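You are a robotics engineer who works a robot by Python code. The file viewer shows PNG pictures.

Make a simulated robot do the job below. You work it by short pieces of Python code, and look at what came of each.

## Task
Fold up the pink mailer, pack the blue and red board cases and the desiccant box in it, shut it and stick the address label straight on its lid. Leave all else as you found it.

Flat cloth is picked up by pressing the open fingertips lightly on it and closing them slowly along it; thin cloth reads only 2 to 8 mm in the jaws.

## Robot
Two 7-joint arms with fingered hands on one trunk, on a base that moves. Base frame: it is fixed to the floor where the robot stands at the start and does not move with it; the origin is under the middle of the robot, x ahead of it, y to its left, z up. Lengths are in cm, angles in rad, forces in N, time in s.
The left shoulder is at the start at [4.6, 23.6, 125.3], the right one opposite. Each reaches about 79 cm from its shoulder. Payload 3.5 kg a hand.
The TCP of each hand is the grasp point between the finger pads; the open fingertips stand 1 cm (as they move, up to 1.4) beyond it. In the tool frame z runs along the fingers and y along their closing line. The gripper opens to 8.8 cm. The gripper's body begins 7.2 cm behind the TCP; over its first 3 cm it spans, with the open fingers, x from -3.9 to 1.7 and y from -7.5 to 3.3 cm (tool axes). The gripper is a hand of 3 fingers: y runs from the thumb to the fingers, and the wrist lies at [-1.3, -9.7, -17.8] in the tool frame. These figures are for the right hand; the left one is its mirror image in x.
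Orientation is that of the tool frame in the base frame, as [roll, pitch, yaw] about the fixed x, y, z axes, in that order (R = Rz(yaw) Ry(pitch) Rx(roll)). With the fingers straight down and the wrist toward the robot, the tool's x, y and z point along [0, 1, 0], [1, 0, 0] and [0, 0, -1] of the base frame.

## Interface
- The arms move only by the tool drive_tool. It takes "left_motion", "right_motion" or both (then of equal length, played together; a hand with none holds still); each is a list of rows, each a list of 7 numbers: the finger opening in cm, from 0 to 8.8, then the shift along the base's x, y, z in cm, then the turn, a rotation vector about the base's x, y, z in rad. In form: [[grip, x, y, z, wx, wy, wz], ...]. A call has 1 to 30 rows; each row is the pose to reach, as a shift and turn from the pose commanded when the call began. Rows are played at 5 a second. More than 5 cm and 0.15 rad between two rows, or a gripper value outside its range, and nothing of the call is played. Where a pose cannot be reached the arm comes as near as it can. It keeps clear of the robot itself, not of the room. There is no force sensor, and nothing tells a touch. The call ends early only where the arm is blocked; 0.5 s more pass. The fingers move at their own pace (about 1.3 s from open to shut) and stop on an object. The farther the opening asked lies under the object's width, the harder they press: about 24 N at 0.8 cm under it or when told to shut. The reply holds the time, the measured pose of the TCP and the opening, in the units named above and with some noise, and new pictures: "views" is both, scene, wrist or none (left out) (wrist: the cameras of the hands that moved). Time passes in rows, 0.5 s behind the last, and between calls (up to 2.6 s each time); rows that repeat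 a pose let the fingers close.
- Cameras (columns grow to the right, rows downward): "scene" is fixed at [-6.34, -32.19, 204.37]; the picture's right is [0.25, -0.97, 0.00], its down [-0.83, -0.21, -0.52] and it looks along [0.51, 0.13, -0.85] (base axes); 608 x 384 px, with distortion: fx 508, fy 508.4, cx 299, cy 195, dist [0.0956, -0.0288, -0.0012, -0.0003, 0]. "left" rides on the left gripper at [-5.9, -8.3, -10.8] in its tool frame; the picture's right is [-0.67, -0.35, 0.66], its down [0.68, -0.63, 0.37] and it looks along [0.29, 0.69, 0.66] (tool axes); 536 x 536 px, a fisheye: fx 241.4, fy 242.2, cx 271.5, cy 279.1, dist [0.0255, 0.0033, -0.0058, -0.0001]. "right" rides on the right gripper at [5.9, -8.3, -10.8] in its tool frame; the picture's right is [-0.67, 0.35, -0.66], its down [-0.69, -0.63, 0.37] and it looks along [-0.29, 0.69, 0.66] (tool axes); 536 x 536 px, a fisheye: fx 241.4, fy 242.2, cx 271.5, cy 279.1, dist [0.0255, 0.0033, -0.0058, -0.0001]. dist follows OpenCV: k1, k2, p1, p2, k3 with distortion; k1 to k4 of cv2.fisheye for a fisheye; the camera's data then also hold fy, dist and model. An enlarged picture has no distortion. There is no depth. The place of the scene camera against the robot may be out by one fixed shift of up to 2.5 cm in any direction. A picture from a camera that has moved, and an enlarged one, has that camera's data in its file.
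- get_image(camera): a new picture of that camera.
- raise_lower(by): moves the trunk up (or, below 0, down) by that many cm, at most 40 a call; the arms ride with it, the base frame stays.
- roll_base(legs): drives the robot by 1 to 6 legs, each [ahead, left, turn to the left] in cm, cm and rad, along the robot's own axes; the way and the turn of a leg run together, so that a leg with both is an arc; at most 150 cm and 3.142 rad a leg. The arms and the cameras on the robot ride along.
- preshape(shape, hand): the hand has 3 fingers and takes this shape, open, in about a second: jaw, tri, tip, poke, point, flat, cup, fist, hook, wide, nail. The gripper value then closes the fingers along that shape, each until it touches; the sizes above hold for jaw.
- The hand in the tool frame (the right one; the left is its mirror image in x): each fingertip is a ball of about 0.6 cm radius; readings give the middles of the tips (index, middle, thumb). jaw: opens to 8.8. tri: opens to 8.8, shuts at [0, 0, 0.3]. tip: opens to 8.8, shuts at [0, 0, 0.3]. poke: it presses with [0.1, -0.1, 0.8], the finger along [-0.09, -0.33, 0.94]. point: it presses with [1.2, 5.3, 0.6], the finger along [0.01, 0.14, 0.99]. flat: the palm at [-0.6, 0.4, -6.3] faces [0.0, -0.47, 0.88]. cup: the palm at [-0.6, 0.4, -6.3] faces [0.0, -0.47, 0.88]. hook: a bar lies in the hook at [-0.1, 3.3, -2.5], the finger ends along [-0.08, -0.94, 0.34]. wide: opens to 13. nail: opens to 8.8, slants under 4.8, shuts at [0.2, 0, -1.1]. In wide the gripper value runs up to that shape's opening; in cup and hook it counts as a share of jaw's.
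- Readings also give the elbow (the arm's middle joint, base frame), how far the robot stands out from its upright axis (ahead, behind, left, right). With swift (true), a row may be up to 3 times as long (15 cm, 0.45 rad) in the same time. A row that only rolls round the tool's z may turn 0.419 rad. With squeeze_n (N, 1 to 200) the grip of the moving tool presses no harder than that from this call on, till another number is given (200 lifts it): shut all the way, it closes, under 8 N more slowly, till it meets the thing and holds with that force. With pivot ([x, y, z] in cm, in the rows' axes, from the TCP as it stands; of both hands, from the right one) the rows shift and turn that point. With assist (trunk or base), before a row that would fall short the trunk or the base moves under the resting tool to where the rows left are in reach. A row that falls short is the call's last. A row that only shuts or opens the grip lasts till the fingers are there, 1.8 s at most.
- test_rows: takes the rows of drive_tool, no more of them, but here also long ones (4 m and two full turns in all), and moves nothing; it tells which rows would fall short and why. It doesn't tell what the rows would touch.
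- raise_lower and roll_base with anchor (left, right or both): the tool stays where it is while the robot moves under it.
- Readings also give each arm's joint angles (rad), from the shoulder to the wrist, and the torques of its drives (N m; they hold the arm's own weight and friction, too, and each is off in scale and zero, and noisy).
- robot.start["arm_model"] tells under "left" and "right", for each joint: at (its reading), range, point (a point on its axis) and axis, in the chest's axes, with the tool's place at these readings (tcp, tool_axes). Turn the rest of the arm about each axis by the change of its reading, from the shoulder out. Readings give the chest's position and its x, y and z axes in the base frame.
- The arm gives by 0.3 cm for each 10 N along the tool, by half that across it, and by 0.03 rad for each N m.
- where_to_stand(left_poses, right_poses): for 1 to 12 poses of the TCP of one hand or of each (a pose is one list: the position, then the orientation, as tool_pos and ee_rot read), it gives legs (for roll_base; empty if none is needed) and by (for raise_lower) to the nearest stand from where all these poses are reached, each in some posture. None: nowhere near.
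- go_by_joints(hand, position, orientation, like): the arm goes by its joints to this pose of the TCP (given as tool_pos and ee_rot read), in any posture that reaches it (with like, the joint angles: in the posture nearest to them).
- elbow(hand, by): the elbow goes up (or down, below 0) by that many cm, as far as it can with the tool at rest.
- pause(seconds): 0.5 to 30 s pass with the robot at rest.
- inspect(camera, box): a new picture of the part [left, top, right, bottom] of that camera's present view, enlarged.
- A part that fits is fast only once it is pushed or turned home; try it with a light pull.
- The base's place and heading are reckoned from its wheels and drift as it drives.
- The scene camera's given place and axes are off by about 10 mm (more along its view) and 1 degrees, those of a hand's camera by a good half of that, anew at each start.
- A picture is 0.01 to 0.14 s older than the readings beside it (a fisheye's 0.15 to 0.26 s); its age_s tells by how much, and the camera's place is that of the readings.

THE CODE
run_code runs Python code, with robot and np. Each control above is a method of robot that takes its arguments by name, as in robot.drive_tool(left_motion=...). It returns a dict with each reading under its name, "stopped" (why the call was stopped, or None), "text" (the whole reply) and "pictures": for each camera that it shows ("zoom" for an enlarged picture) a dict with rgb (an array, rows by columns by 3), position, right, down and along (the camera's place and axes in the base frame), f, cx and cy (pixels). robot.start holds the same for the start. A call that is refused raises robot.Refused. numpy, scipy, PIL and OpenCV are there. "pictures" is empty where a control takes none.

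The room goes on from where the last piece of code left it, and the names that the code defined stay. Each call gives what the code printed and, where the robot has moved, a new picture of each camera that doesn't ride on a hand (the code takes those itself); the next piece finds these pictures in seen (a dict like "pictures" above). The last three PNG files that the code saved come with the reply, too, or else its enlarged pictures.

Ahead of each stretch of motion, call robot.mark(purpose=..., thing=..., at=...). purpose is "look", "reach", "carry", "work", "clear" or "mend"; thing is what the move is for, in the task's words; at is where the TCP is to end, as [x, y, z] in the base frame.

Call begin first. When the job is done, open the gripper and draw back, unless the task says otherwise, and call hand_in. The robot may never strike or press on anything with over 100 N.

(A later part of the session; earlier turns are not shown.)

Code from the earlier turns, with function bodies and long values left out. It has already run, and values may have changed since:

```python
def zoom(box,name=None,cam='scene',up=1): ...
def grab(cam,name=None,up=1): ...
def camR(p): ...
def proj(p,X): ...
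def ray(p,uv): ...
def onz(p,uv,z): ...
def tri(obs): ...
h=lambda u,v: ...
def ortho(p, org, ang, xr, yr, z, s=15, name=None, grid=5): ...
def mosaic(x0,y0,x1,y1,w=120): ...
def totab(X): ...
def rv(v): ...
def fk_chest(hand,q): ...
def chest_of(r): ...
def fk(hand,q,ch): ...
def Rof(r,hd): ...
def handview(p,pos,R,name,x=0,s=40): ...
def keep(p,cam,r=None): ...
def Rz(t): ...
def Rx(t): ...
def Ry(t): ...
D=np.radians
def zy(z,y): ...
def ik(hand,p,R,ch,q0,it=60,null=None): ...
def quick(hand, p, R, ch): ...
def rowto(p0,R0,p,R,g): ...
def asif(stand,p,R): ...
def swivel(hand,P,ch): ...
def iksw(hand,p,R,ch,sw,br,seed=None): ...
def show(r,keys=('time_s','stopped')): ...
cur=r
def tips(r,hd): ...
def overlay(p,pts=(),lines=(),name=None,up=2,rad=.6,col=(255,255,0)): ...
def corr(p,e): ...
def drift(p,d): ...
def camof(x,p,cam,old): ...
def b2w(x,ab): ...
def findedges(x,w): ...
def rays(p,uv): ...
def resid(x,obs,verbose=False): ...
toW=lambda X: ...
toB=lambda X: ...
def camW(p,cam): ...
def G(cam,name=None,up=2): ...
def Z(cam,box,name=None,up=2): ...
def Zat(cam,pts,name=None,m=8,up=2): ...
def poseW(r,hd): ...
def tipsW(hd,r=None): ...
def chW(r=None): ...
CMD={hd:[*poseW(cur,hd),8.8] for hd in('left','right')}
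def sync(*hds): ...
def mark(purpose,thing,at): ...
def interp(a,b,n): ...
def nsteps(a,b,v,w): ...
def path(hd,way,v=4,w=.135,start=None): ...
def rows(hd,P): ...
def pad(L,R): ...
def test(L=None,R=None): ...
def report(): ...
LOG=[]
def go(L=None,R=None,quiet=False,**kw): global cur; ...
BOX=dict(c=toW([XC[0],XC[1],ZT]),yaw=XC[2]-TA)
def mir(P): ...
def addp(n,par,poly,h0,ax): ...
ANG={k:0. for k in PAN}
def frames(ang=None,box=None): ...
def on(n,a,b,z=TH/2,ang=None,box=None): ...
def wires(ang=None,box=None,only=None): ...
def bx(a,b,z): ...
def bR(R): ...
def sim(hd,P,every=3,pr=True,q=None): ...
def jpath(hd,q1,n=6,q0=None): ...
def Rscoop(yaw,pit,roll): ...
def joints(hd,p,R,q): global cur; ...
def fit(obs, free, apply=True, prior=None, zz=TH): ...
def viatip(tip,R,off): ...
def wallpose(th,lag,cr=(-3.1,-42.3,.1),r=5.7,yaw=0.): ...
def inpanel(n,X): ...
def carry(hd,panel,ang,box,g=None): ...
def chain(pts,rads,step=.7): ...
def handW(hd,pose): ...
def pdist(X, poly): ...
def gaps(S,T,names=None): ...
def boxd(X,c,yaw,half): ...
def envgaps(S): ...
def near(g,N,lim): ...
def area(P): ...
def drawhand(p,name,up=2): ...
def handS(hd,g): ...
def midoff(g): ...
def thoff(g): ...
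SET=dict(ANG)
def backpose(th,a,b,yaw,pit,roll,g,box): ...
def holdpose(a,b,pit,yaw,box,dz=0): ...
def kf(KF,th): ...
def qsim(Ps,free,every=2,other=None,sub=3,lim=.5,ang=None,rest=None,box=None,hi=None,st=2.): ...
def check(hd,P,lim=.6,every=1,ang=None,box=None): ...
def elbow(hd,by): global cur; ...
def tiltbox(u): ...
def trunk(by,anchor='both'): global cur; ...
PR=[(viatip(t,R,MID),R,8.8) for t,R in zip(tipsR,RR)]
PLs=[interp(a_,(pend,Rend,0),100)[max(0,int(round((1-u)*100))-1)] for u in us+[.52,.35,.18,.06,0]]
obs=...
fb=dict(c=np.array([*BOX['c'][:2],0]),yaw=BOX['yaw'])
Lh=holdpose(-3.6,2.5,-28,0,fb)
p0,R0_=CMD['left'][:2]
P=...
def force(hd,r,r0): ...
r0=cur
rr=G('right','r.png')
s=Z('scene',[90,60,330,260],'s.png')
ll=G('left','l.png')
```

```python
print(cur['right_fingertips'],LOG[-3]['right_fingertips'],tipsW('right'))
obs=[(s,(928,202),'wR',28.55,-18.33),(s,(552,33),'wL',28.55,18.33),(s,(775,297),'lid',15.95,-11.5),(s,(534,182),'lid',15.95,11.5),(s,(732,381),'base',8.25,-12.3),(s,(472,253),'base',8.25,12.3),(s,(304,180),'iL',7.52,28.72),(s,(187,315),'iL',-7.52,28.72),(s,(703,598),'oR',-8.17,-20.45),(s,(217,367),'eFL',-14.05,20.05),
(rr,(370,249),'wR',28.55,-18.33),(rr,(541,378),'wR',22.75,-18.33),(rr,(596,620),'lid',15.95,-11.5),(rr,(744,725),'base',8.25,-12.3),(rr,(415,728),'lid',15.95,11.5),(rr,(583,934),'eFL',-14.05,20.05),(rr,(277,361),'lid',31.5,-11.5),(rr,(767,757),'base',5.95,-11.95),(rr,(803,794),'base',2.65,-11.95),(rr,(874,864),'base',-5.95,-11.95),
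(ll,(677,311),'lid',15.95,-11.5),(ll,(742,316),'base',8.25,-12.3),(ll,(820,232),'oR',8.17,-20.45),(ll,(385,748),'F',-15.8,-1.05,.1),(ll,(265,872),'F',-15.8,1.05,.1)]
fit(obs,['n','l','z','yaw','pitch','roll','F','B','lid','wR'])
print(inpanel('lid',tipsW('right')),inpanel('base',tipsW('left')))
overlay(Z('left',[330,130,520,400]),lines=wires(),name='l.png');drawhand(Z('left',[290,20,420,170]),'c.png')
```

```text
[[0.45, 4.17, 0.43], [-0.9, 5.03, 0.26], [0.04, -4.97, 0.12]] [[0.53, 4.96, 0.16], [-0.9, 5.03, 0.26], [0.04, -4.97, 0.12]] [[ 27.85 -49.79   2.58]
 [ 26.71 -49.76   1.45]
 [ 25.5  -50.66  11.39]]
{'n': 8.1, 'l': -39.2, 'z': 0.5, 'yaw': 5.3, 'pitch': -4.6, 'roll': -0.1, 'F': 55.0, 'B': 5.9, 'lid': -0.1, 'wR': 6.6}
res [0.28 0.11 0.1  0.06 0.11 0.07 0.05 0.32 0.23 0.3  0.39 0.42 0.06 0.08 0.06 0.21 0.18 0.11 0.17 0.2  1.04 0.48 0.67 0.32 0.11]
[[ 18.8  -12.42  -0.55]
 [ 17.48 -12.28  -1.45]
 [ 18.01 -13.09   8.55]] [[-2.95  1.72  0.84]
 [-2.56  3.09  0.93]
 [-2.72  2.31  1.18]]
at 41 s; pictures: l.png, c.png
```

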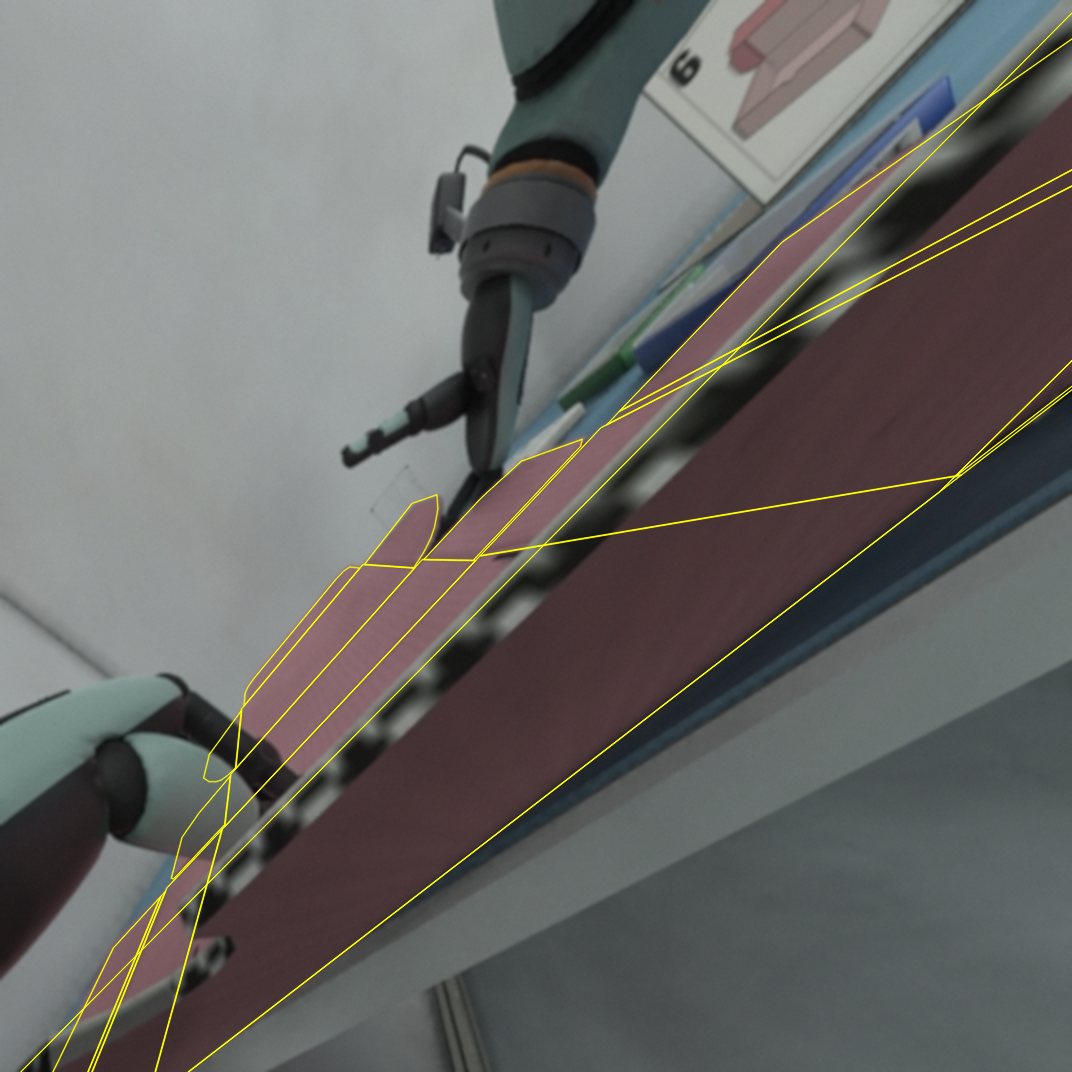

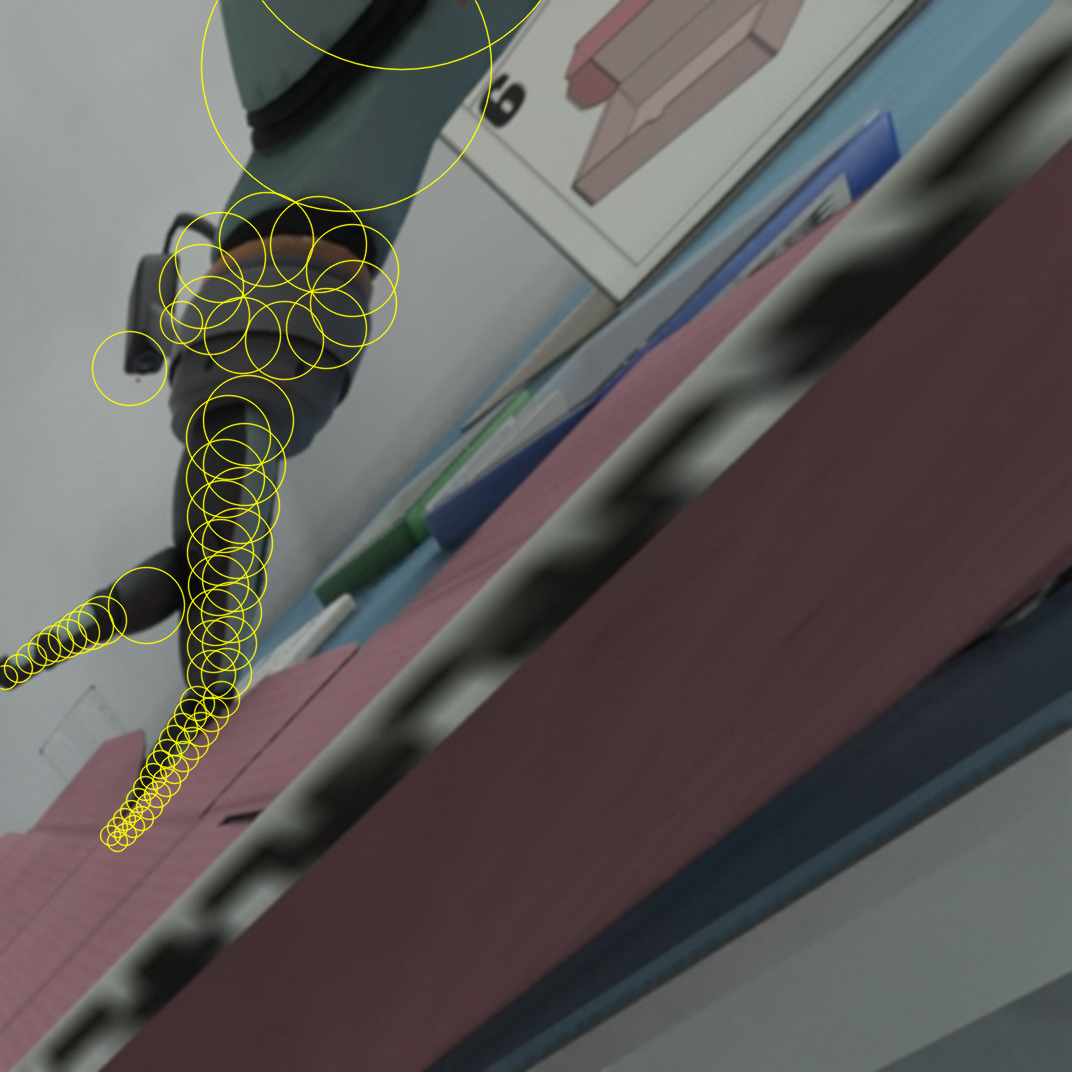

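```python
fb=dict(c=np.array([8.1,-39.2,0.2]),yaw=D(5.3),pitch=D(-1.5))
KF=np.array([[10,17.9,-12.2,80,-5,-12,8.8],[45,17.7,-11.3,84,-2,-45,7],[90,17.0,-11,91,8,-88,5],[120,16.2,-11,93,20,-108,4.5],[146,15.6,-11,93,32,-122,4.5]])
PB=[backpose(*kf(KF,t),fb) for t in np.arange(16,143,6.3)]
SET.update(F=53.)
A,A0=qsim(('right',PB,tuple(CMD['right'])),['B','lid','wR','eBR'],other=('left',(*poseW(cur,'left'),0)),box=fb,ang=dict(SET,B=16),sub=4,every=3)
print(max(nsteps(a,b,5,.15) for a,b in zip([CMD['right']]+PB[:-1],PB)));test(R=PB)
```

```text
2 B=26 lid=5 wR=12 eBR=0 | lid/middle -0.0 wR/index -0.0 |  | hands 20.1 | other: 
5 B=45 lid=9 wR=11 eBR=0 | lid/middle -0.0 wR/index -0.0 |  | hands 17.0 | other: 
8 B=64 lid=10 wR=7 eBR=0 | lid/middle -0.0 wR/index -0.0 |  | hands 14.3 | other: 
11 B=83 lid=7 wR=1 eBR=0 | lid/middle -0.1 wR/index -0.0 |  | hands 12.5 | other: 
14 B=102 lid=5 wR=0 eBR=0 | B/middle 0.2 lid/middle -0.1 wR/middle 0.1 |  | hands 11.6 | other: 
17 B=122 lid=3 wR=0 eBR=0 | B/middle -0.0 lid/middle -0.1 wR/middle 0.1 |  | hands 11.7 | other: 
20 B=141 lid=-2 wR=-8 eBR=0 | B/middle -0.1 lid/middle -0.0 wR/thenar -0.0 |  | hands 11.2 | other: lid/middle -0.0
set {'B': 87, 'lid': 0, 'wR': 0, 'eBR': 0}
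1
test 21 ['every row is in reach']
at 41 s; pictures: scene
```

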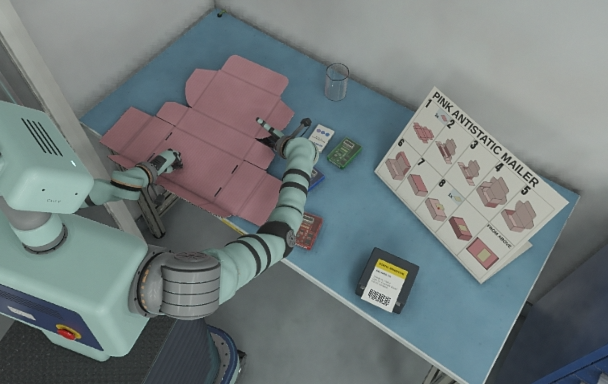

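```python
mark('work','pink mailer back wall',PB[11][0])
go(L=[(CMD['left'][0]+[0,0,-.1],CMD['left'][1],0)],R=PB[:12])
print(force('left',cur,r0),tipsW('left'),cur['right_fingertips'])
rr=G('right','r.png');s=Z('scene',[90,40,330,240],'s.png');ll=G('left','l.png')
```

```text
msg ["left joints allow a turn about the tool's z of: [4.189, -0.873]", "right joints allow a turn about the tool's z of: [2.269, 0.0]"]
t 44.2
  left W [  5.   -37.17   1.26] err [ 0.21 -0.03  0.28] [-0.2 -0.   0.1] open 0.0 elb [-34. -19.  12.] 
     q [0.391, 0.499, -0.85, 1.913, -0.096, -1.166, 1.424] tq [7.05, 1.47, 2.15, 2.13, 0.1, -0.15, -0.07]
  right W [ 15.55 -49.9   10.67] err [ 0.12 -0.16  0.03] [-0.1  0.  -0.2] open 3.81 elb [-15. -86.  12.] 
     q [0.396, 0.44, -0.375, 1.607, 1.386, -0.464, 0.944] tq [8.51, 3.61, 2.28, 4.41, 0.18, 0.22, -0.26]
[-5.2   0.23  6.25] [[  5.   -37.69   1.02]
 [  5.07 -36.41   1.03]
 [  5.15 -37.08   1.38]] [[0.53, 2.79, 0.36], [-0.89, 3.0, 0.27], [-0.04, -2.0, 0.19]]
at 44 s; pictures: scene, r.png, s.png, l.png
```

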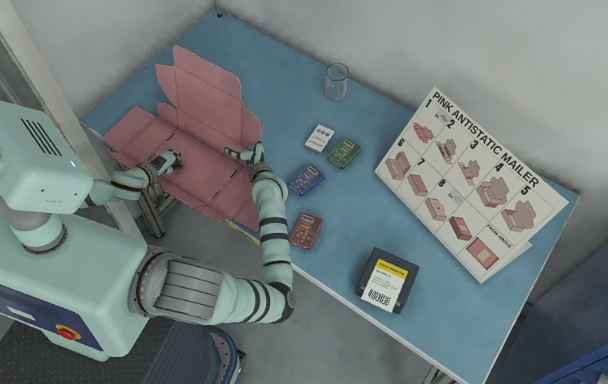

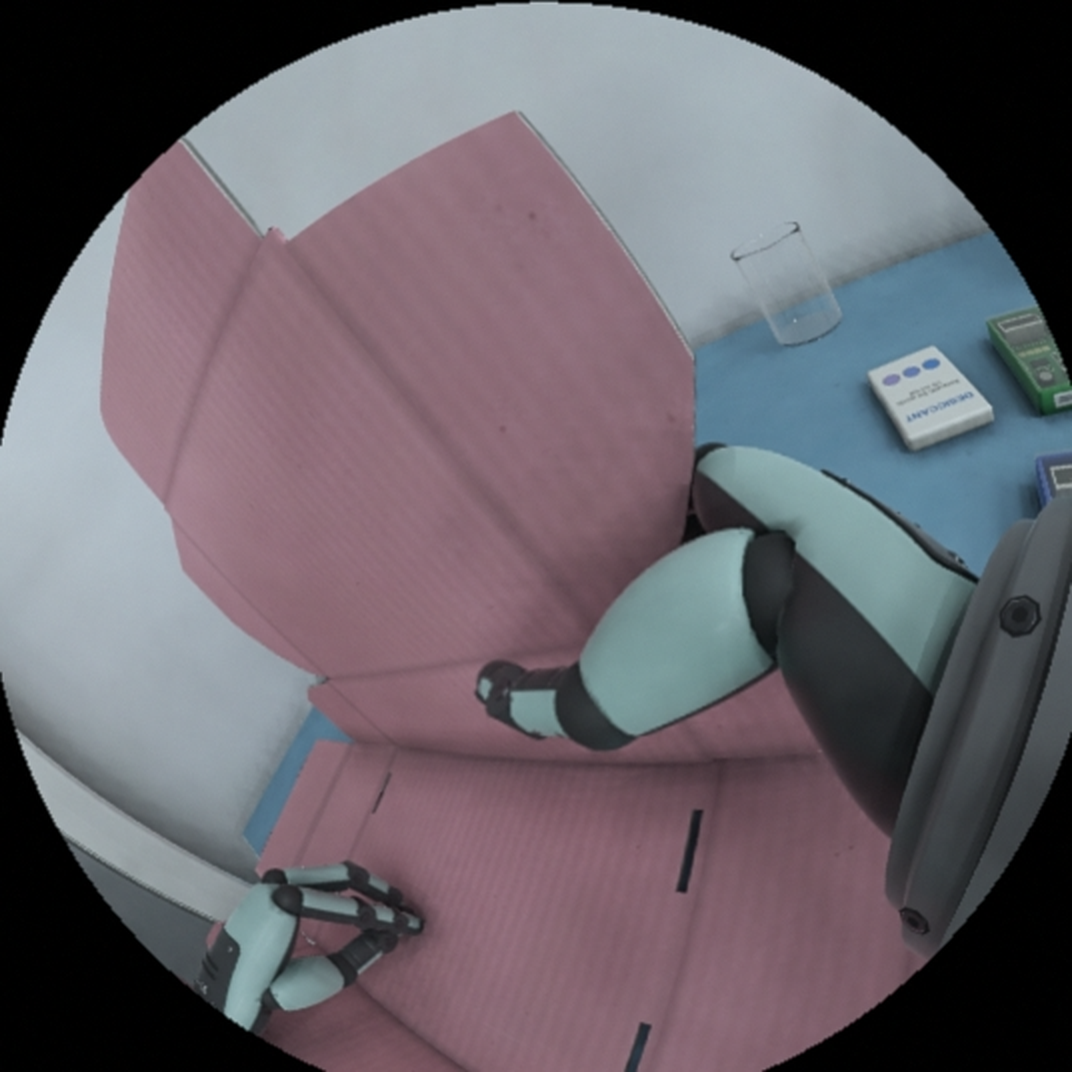

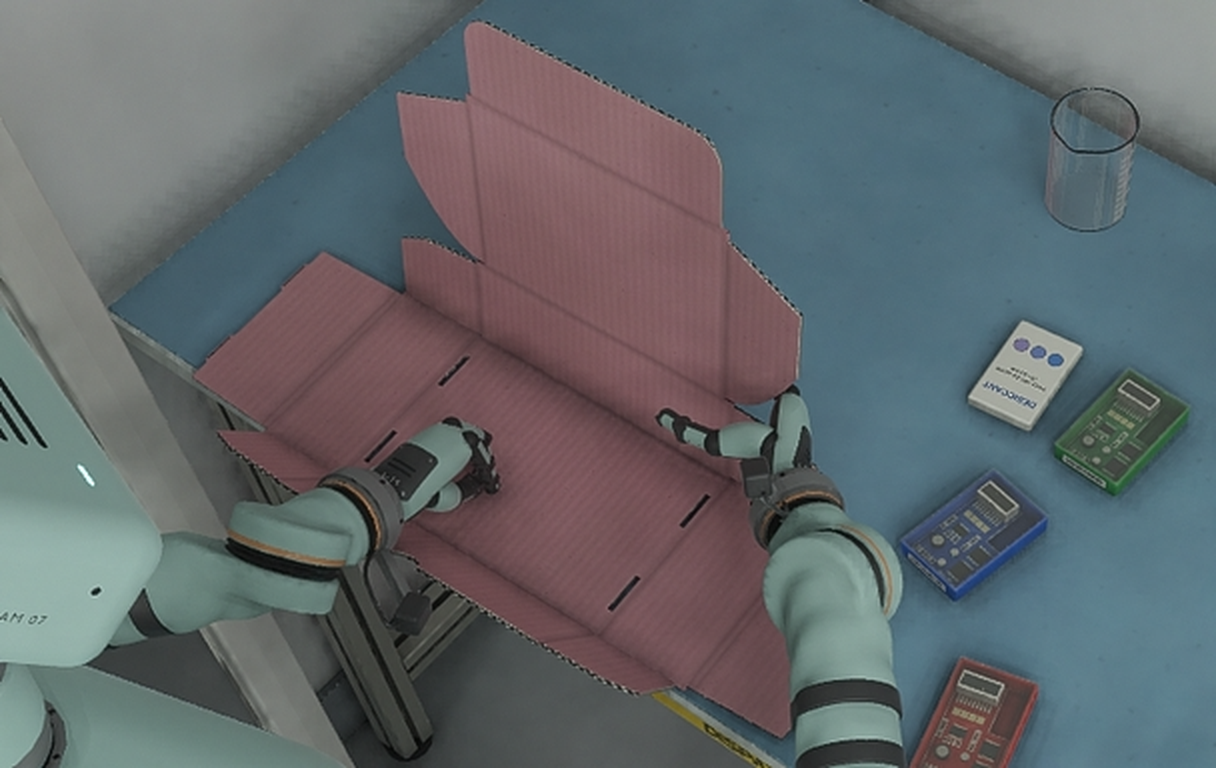

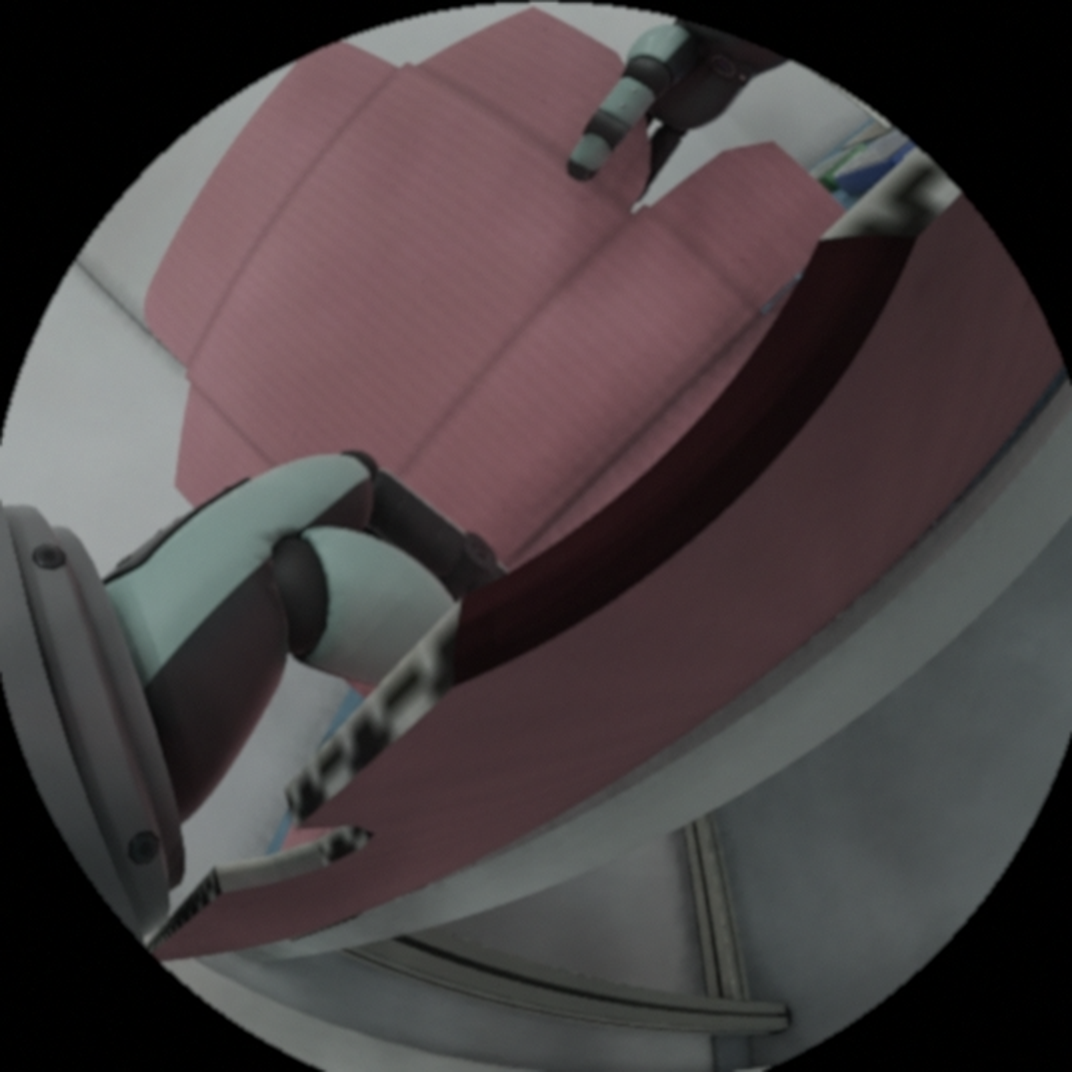

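```python
ANG.update(B=85,lid=5);BOX.update(pitch=0,roll=0)
obs=[(s,(802,316),'wR',28.55,-18.33),(s,(398,93),'wL',28.55,18.33),(s,(725,401),'lid',15.95,-11.5),(s,(484,262),'lid',15.95,11.5),(s,(322,252),'iL',7.52,28.72),(s,(194,377),'iL',-7.52,28.72),(s,(218,432),'eFL',-14.05,20.05),(s,(467,357),'base',5.95,11.95),(s,(708,496),'base',5.95,-11.95),(s,(610,609),'base',-5.95,-11.95),(s,(782,738),'iR',-7.52,-28.72),(s,(403,239),'eBL',14.05,20.05),
(rr,(518,111),'wR',28.55,-18.33),(rr,(694,354),'wR',22.75,-18.33),(rr,(328,680),'lid',15.95,11.5),(rr,(272,228),'lid',31.5,-11.5),(rr,(698,810),'base',5.95,-11.95),(rr,(682,892),'base',2.65,-11.95),(rr,(645,1024),'base',-2.65,-11.95),(rr,(316,741),'iL',7.52,28.72),
(ll,(633,211),'lid',15.95,-11.5),(ll,(760,316),'base',8.25,-12.3),(ll,(774,141),'eBR',14.05,-20.05),(ll,(533,6),'wR',28.55,-18.33),(ll,(175,486),'wL',28.55,18.33),(ll,(410,64),'lid',31.5,-11.5)]
fit(obs,['n','l','z','yaw','pitch','roll','F','B','lid','wR'])
print(inpanel('lid',tipsW('right')),inpanel('base',tipsW('left')))
```

```text
{'n': 7.7, 'l': -39.5, 'z': 0.4, 'yaw': 1.8, 'pitch': -1.9, 'roll': 0.1, 'F': 51.8, 'B': 78.5, 'lid': 2.8, 'wR': 2.2}
res [0.32 0.61 0.07 0.3  0.1  0.23 0.31 0.13 0.16 0.18 0.39 0.28 0.33 0.3  0.4  0.42 0.07 0.04 0.16 0.36 0.24 0.05 0.12 0.13 0.3  0.17]
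[[ 18.43 -10.09  -0.43]
 [ 17.04 -10.36  -0.66]
 [ 17.86 -10.55   4.34]] [[-2.65  1.89  0.7 ]
 [-2.53  3.16  0.7 ]
 [-2.47  2.49  1.05]]
at 44 s; pictures: none, as the robot has not moved
```

```python
fb=dict(c=np.array([7.5,-39.6,0.1]),yaw=D(1),pitch=D(-.5))
KF=np.array([[78,17.1,-10.7,93,6,-84,5.2],[120,16.2,-11,95,20,-108,4.8],[146,15.6,-11,95,32,-122,4.8]])
PB=[backpose(*kf(KF,t),fb) for t in np.arange(85,143,6.3)]
Lp=(CMD['left'][0]+[0,0,-.15],CMD['left'][1],0)
A,A0=qsim(('right',PB,tuple(CMD['right'])),['B','lid','wR','eBR'],other=('left',(*poseW(cur,'left'),0)),box=fb,ang=dict(SET,B=82,lid=3),rest=dict(SET,B=28),sub=4,every=3)
mark('work','pink mailer back wall',PB[-1][0])
if test(R=PB): go(L=[Lp],R=PB)
print(force('left',cur,r0),tipsW('left'),cur['right_fingertips'])
rr=G('right','r.png');s=Z('scene',[70,60,310,260],'s.png');ll=G('left','l.png')
```

```text
2 B=96 lid=5 wR=0 eBR=0 | B/middle 0.3 lid/middle -0.1 wR/middle 0.1 |  | hands 11.8 | other: 
5 B=115 lid=4 wR=0 eBR=0 | B/middle 0.0 lid/middle -0.1 wR/middle 0.1 |  | hands 11.9 | other: 
8 B=134 lid=0 wR=-3 eBR=0 | B/middle -0.0 lid/middle -0.0 wR/thenar -0.0 |  | hands 11.5 | other: 
9 B=140 lid=-3 wR=-5 eBR=0 | B/middle -0.1 lid/middle -0.0 wR/thenar -0.0 |  | hands 11.3 | other: lid/index -0.0
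set {'B': 86, 'lid': 0, 'wR': 0, 'eBR': 0}
test 10 ['every row is in reach']
  msg ["left joints allow a turn about the tool's z of: [4.189, -0.873]", "right joints allow a turn about the tool's z of: [0.0, 0.0]"]
t 46.8
  left W [  4.99 -37.25   1.05] err [ 0.2  -0.11  0.22] [-0.2 -0.1 -0. ] open 0.0 elb [-34. -19.  12.] 
     q [0.393, 0.494, -0.852, 1.902, -0.103, -1.159, 1.426] tq [5.79, 1.89, 1.26, 2.93, 0.25, 0.13, 0.02]
  right W [  7.3  -51.37   5.03] err [-0.1   0.09  0.02] [ 0.1 -0.2 -0.1] open 4.76 elb [-19. -90.  11.] 
     q [0.222, 0.501, -0.461, 1.724, 1.693, -0.4, -0.157] tq [4.0, 5.56, 2.03, 3.19, 0.01, -0.17, -0.13]
[ 0.95 -0.07  4.3 ] [[  4.99 -37.77   0.81]
 [  5.06 -36.49   0.82]
 [  5.14 -37.16   1.17]] [[0.45, 2.88, 0.35], [-0.89, 3.0, 0.27], [-0.06, -3.12, 0.23]]
at 47 s; pictures: scene, r.png, s.png, l.png
```

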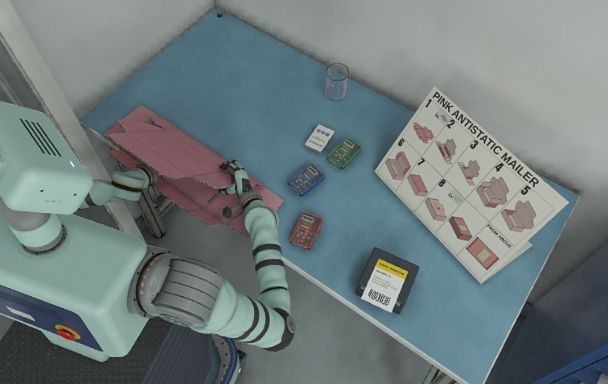

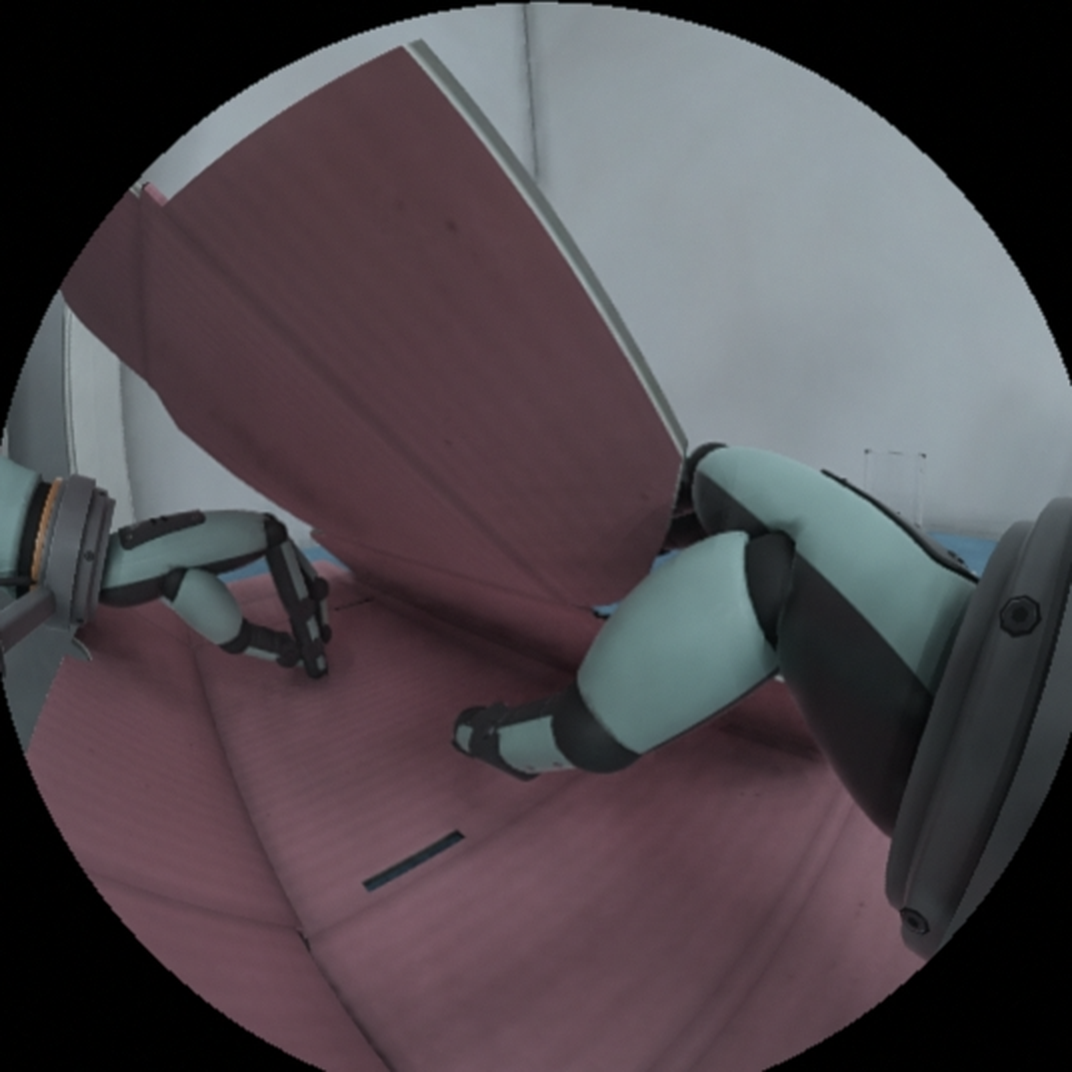

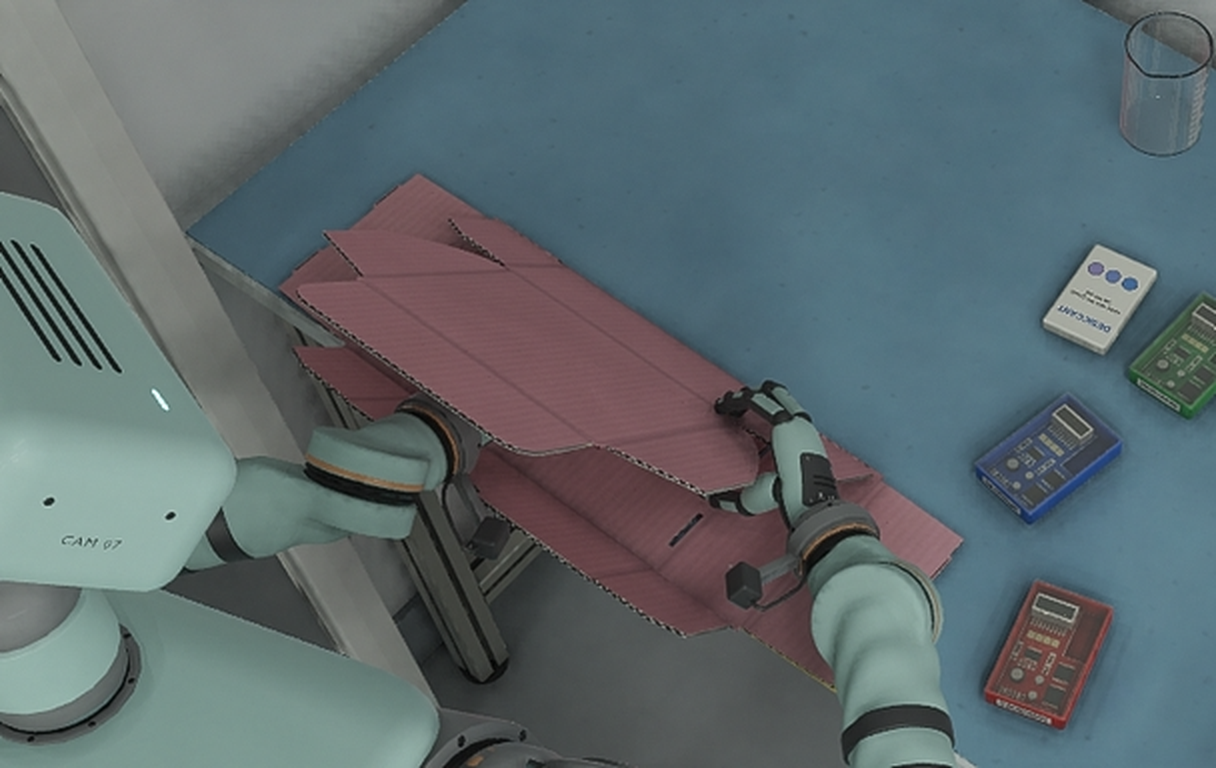

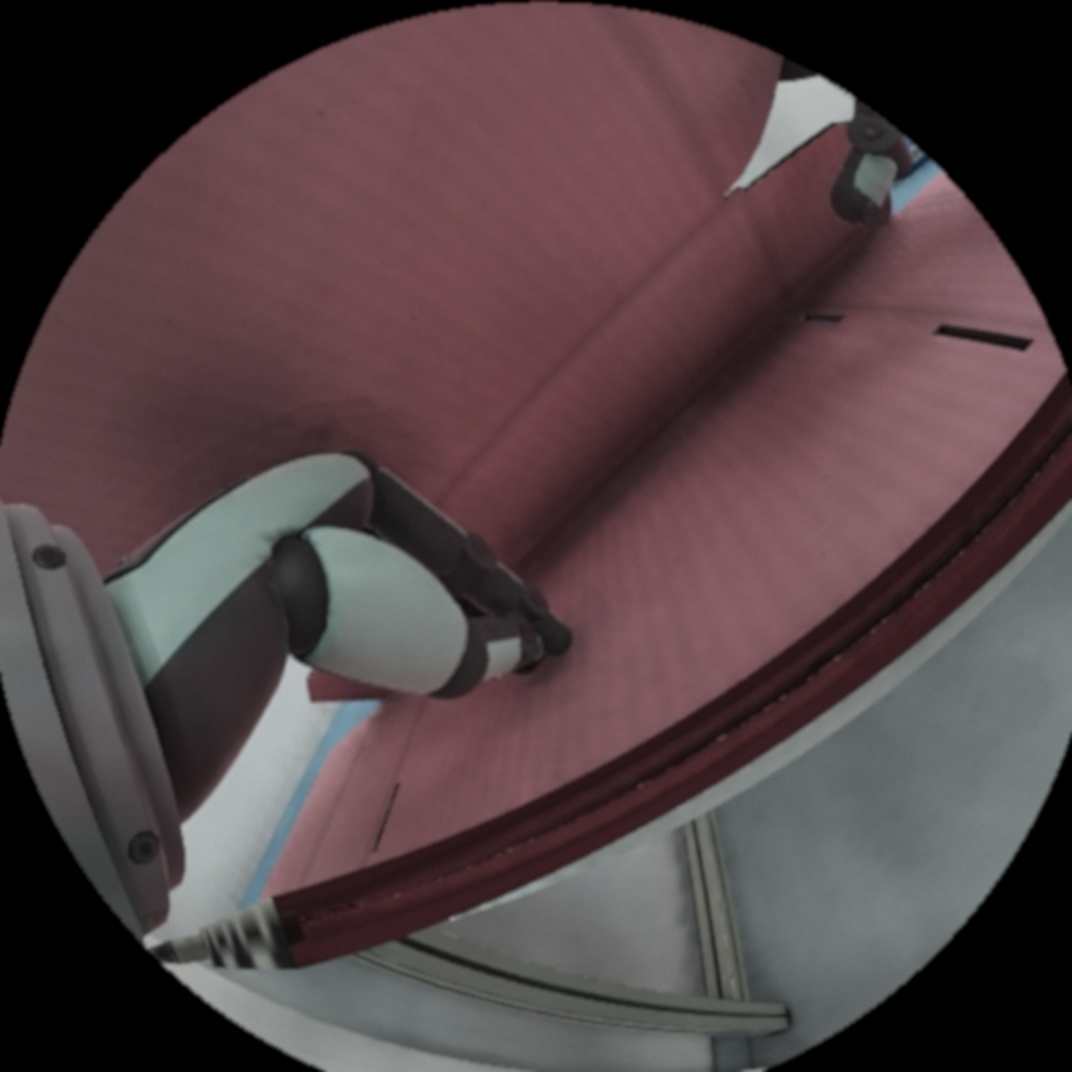

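```python
ANG.update(B=138,lid=0,wR=0);BOX.update(pitch=0,roll=0);BOX['c'][2]=0
obs=[(s,(707,498),'wR',28.55,-18.33,0),(s,(326,231),'wL',28.55,18.33,0),(s,(503,266),'lid',15.95,11.5,0),(s,(418,174),'iL',7.52,28.72),(s,(279,289),'iL',-7.52,28.72),(s,(295,349),'eFL',-14.05,20.05),(s,(701,514),'base',-2.65,-11.95),(s,(671,545),'base',-5.95,-11.95),(s,(962,541),'iR',7.52,-28.72),(s,(450,219),'eBL',14.05,20.05,0),(s,(685,635),'eFR',-14.05,-20.05),
(rr,(403,46),'wR',28.55,-18.33),(rr,(683,457),'wR',22.75,-18.33),(rr,(143,185),'lid',31.5,-11.5),(rr,(590,608),'lid',15.95,-11.5),(rr,(461,833),'base',-2.65,-11.95),(rr,(365,887),'base',-5.95,-11.95),(rr,(303,934),'base',-8.25,-12.3),
(ll,(725,196),'lid',15.95,-11.5),(ll,(938,330),'base',-2.65,-11.95),(ll,(1030,344),'base',-5.95,-11.95),(ll,(842,318),'base',2.65,-11.95),(ll,(398,783),'base',-2.65,11.95),(ll,(377,850),'base',-5.95,11.95)]
fit(obs,['n','l','yaw','F','B','lid','wR'])
print(inpanel('B',tipsW('right')),inpanel('base',tipsW('left')))
S,N=handW('left',(*poseW(cur,'left'),0));print(near(gaps(S,frames()),N,3))
S,N=handW('right',(*poseW(cur,'right'),4.8));print(near(gaps(S,frames()),N,3))
```

```text
{'n': 7.1, 'l': -39.7, 'yaw': -1.8, 'F': 48.0, 'B': 134.1, 'lid': 3.0, 'wR': 0.4}
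res [0.32 0.25 0.77 0.12 0.13 0.22 0.33 0.27 0.59 0.16 0.5  0.32 0.3  0.26 0.53 0.28 0.38 0.58 0.42 0.05 0.1  0.09 0.11 0.12]
[[ 16.59 -10.12  -0.33]
 [ 15.34 -10.64  -0.3 ]
 [ 17.74 -12.57   5.05]] [[-2.21  1.9   0.81]
 [-2.17  3.17  0.82]
 [-2.08  2.51  1.17]]
base/thumb -0.3 F/cam -0.2 lid/index 0.8
base/thumb 2.8 B/middle -0.3 lid/index -0.1 eBR/middle 0.6 wR/thenar -0.3 oR/thumb 2.8
at 47 s; pictures: none, as the robot has not moved
```

```python
fb=dict(c=np.array([7.0,-39.7,0]),yaw=D(-2))
tipc=np.array([0,0,.22]);pl,Rl_=CMD['left'][:2];Rl2=Ry(D(-6))@Rl_;Lp=(pl+Rl_@tipc-Rl2@tipc,Rl2,0)
KF=np.array([[70,17.1,-11.5,95,4,-80,6],[120,16.0,-11,97,20,-108,5],[134,15.4,-10.7,98,28,-117,4.8],[150,15.0,-10.5,98,38,-124,4.8]])
PB=[backpose(*kf(KF,t),fb) for t in(139,143.5,148)]
A,A0=qsim(('right',PB,tuple(CMD['right'])),['B','lid','wR','eBR'],other=('left',(Lp[0]+[0,0,.22],Lp[1],0)),box=fb,ang=dict(ANG,B=136),rest=dict(SET,B=82),sub=4,every=1)
mark('work','pink mailer back wall',PB[-1][0])
if test(L=[Lp],R=PB): go(L=interp(tuple(CMD['left']),Lp,2),R=PB)
print(force('left',cur,r0),tipsW('left'),cur['right_fingertips'])
rr=G('right','r.png');s=Z('scene',[70,60,310,260],'s.png');ll=G('left','l.png')
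```

```text
0 B=137 lid=0 wR=-7 eBR=0 | B/middle -0.1 lid/index 0.1 wR/thenar -0.0 |  | hands 11.3 | other: F/cam -0.0
1 B=142 lid=-2 wR=-12 eBR=0 | B/middle -0.1 lid/index 0.1 wR/thenar -0.0 |  | hands 11.0 | other: F/cam -0.0 lid/index 0.1
2 B=146 lid=-10 wR=-11 eBR=0 | B/middle -0.2 lid/index 0.0 wR/thenar -0.0 |  | hands 10.9 | other: F/cam -0.0 lid/index -0.0
set {'B': 92, 'lid': 0, 'wR': 0, 'eBR': 0}
test 3 ['every row is in reach']
  msg ["left joints allow a turn about the tool's z of: [4.014, -0.873]", "right joints allow a turn about the tool's z of: [0.0, 0.0]"]
t 47.8
  left W [  4.99 -37.23   1.24] err [ 0.22 -0.09  0.43] [-0.  -0.1 -0. ] open 0.0 elb [-35. -19.  11.] 
     q [0.351, 0.49, -0.864, 1.881, -0.311, -1.061, 1.506] tq [5.17, 1.29, 0.87, 2.5, 0.63, 0.22, 0.01]
  right W [  6.56 -51.47   4.26] err [ 0.1  -0.09  0.42] [ 0.8 -0.6 -0.3] open 4.69 elb [-19. -91.  12.] 
     q [0.237, 0.548, -0.51, 1.765, 1.497, -0.393, -0.035] tq [1.75, 5.06, -1.39, 1.85, -0.11, -1.67, -0.25]
[0.27 1.09 6.03] [[  4.99 -37.6    0.98]
 [  5.13 -36.29   1.01]
 [  5.1  -37.03   1.27]] [[0.55, 3.22, 0.23], [-0.82, 3.39, 0.24], [0.04, -2.47, 0.21]]
at 51 s; pictures: scene, r.png, s.png, l.png
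```

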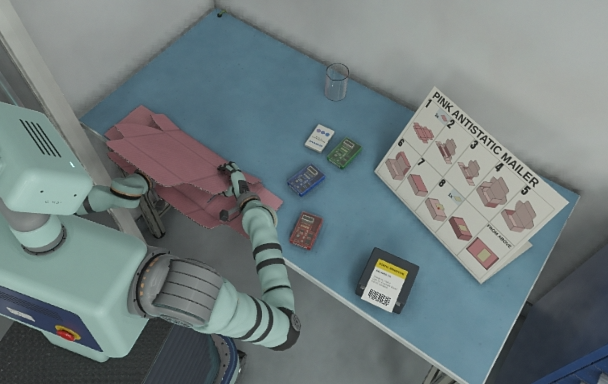

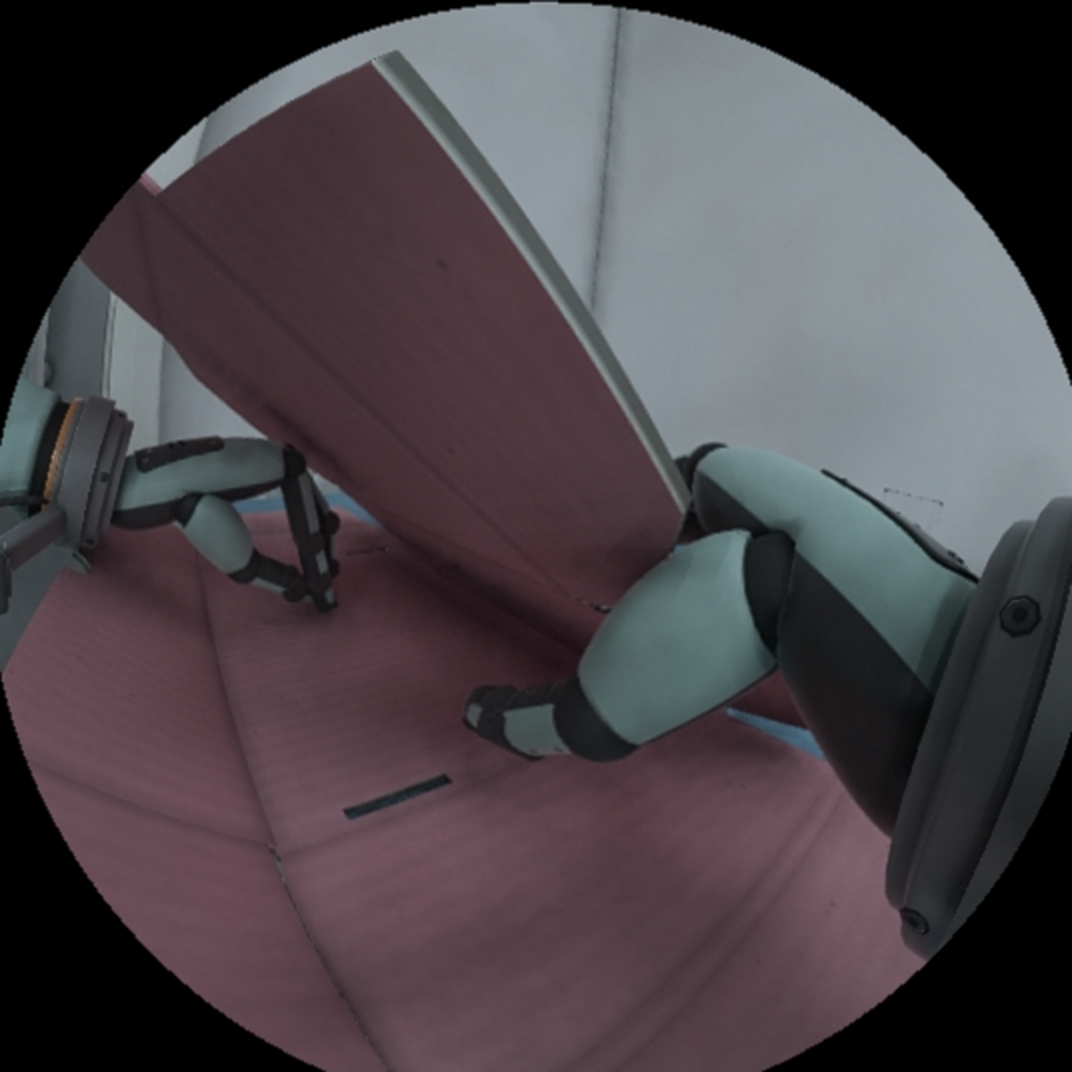

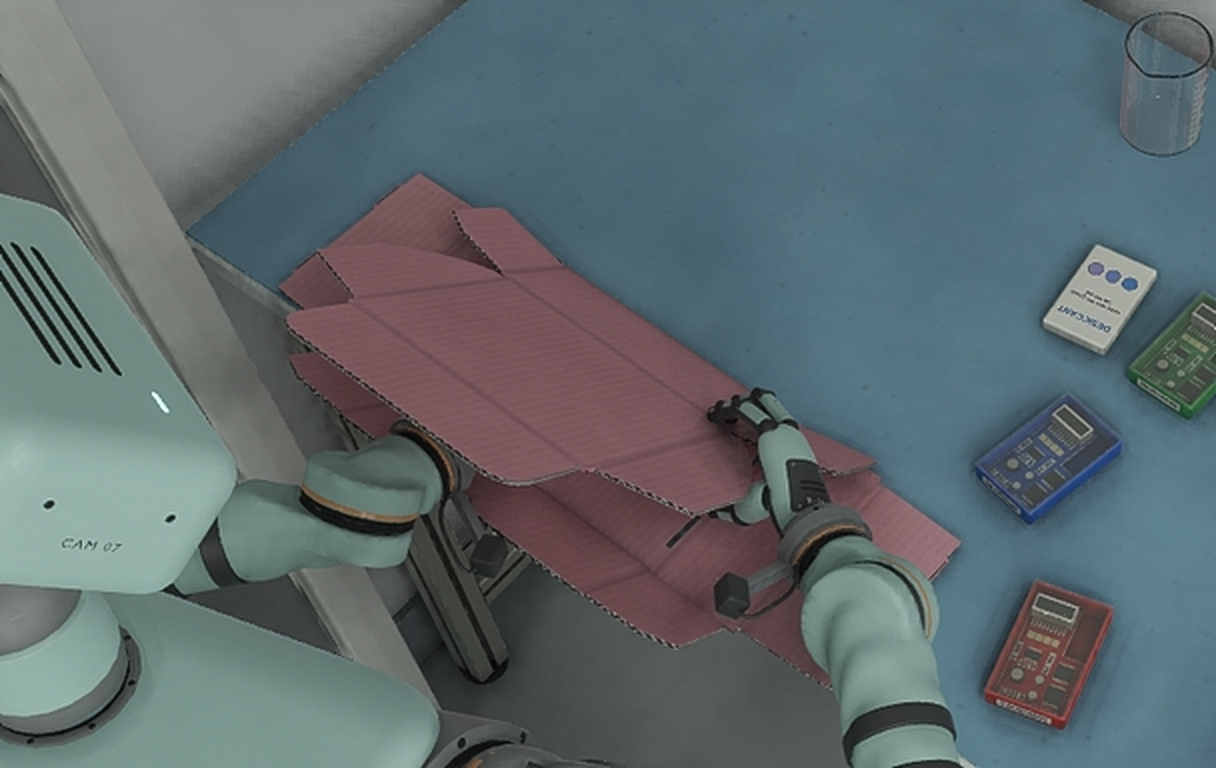

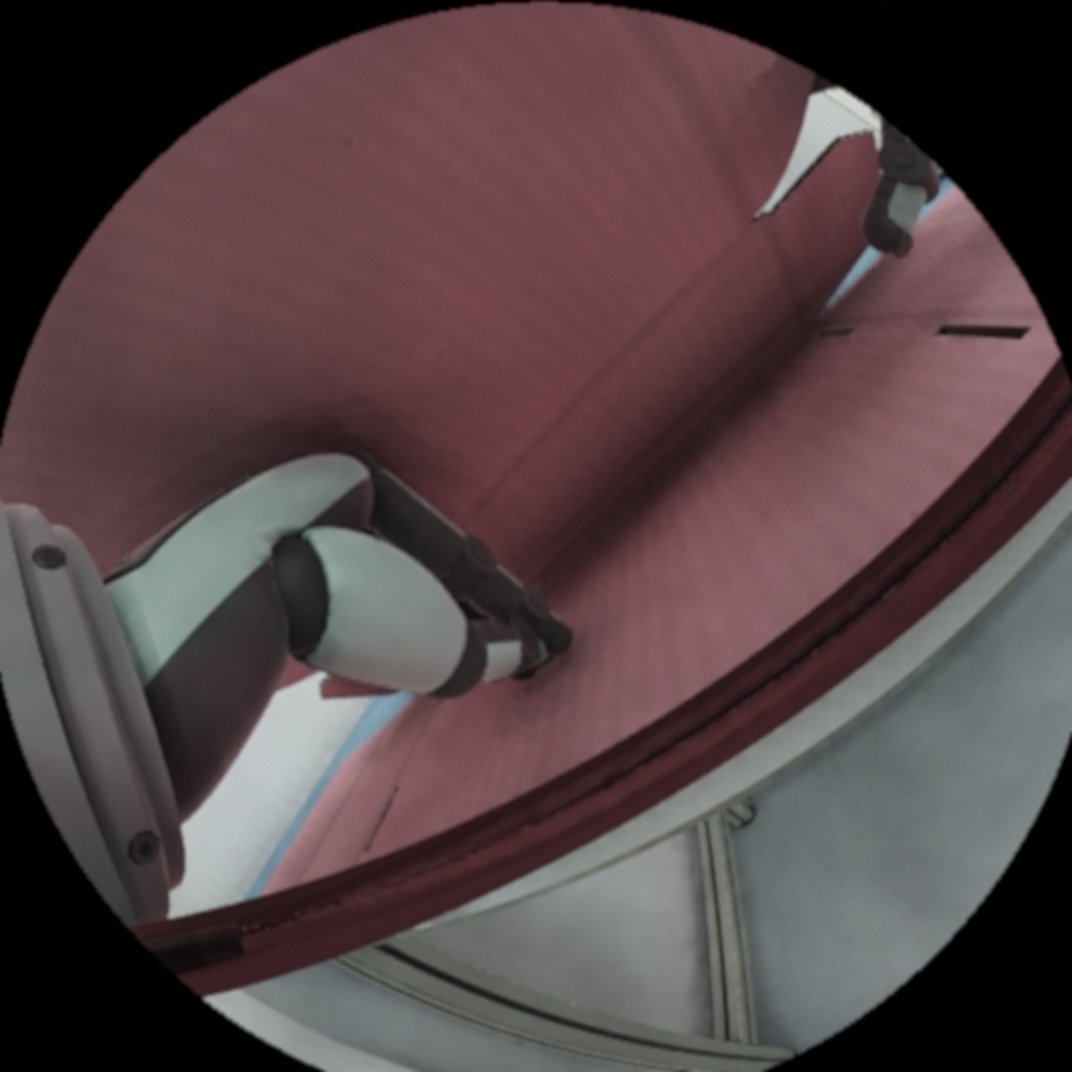

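```python
s146,rr146,ll146=s,rr,ll
KF=np.array([[60,17.6,-12.5,92,4,-72,7.5],[90,17.0,-11.5,95,10,-90,6.5],[120,16.0,-11,97,20,-108,5],[134,15.4,-10.7,98,28,-117,4.8],[150,15.0,-10.5,98,38,-124,4.8]])
PB=[backpose(*kf(KF,t),fb) for t in np.linspace(141,64,10)]
mark('clear','pink mailer back wall',PB[-1][0])
print(max(nsteps(a,b,5,.15) for a,b in zip([CMD['right']]+PB[:-1],PB)))
PB=path('right',PB,5,.148)
if test(R=PB): go(R=PB)
print(force('left',cur,r0),tipsW('left'),cur['right_fingertips'])
rr=G('right','r.png');s=Z('scene',[90,40,330,240],'s.png');ll=G('left','l.png')
```

```text
1
test 10 ['every row is in reach']
  msg ["right joints allow a turn about the tool's z of: [2.094, -0.175]"]
t 54.2
  left W [  5.03 -37.23   1.25] err [ 0.26 -0.08  0.44] [-0.  -0.1 -0. ] open 0.0 elb [-35. -19.  11.] 
     q [0.349, 0.49, -0.864, 1.885, -0.309, -1.065, 1.504] tq [4.24, 2.58, 1.32, 2.16, 0.38, -0.08, 0.1]
  right W [ 15.59 -52.71  10.27] err [-0.04 -0.06  0.06] [ 0.2  0.  -0. ] open 7.28 elb [-18. -86.  10.] 
     q [0.295, 0.356, -0.225, 1.695, 1.216, -0.632, 1.239] tq [6.49, 3.26, 2.9, 4.35, 0.14, 0.37, -0.14]
[ 3.31 -1.53  5.34] [[  5.13 -37.75   1.04]
 [  5.14 -36.24   1.  ]
 [  5.08 -36.96   1.27]] [[0.49, 4.35, 0.27], [-0.89, 4.21, 0.36], [-0.02, -4.33, 0.17]]
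at 57 s; pictures: scene, r.png, s.png, l.png
```

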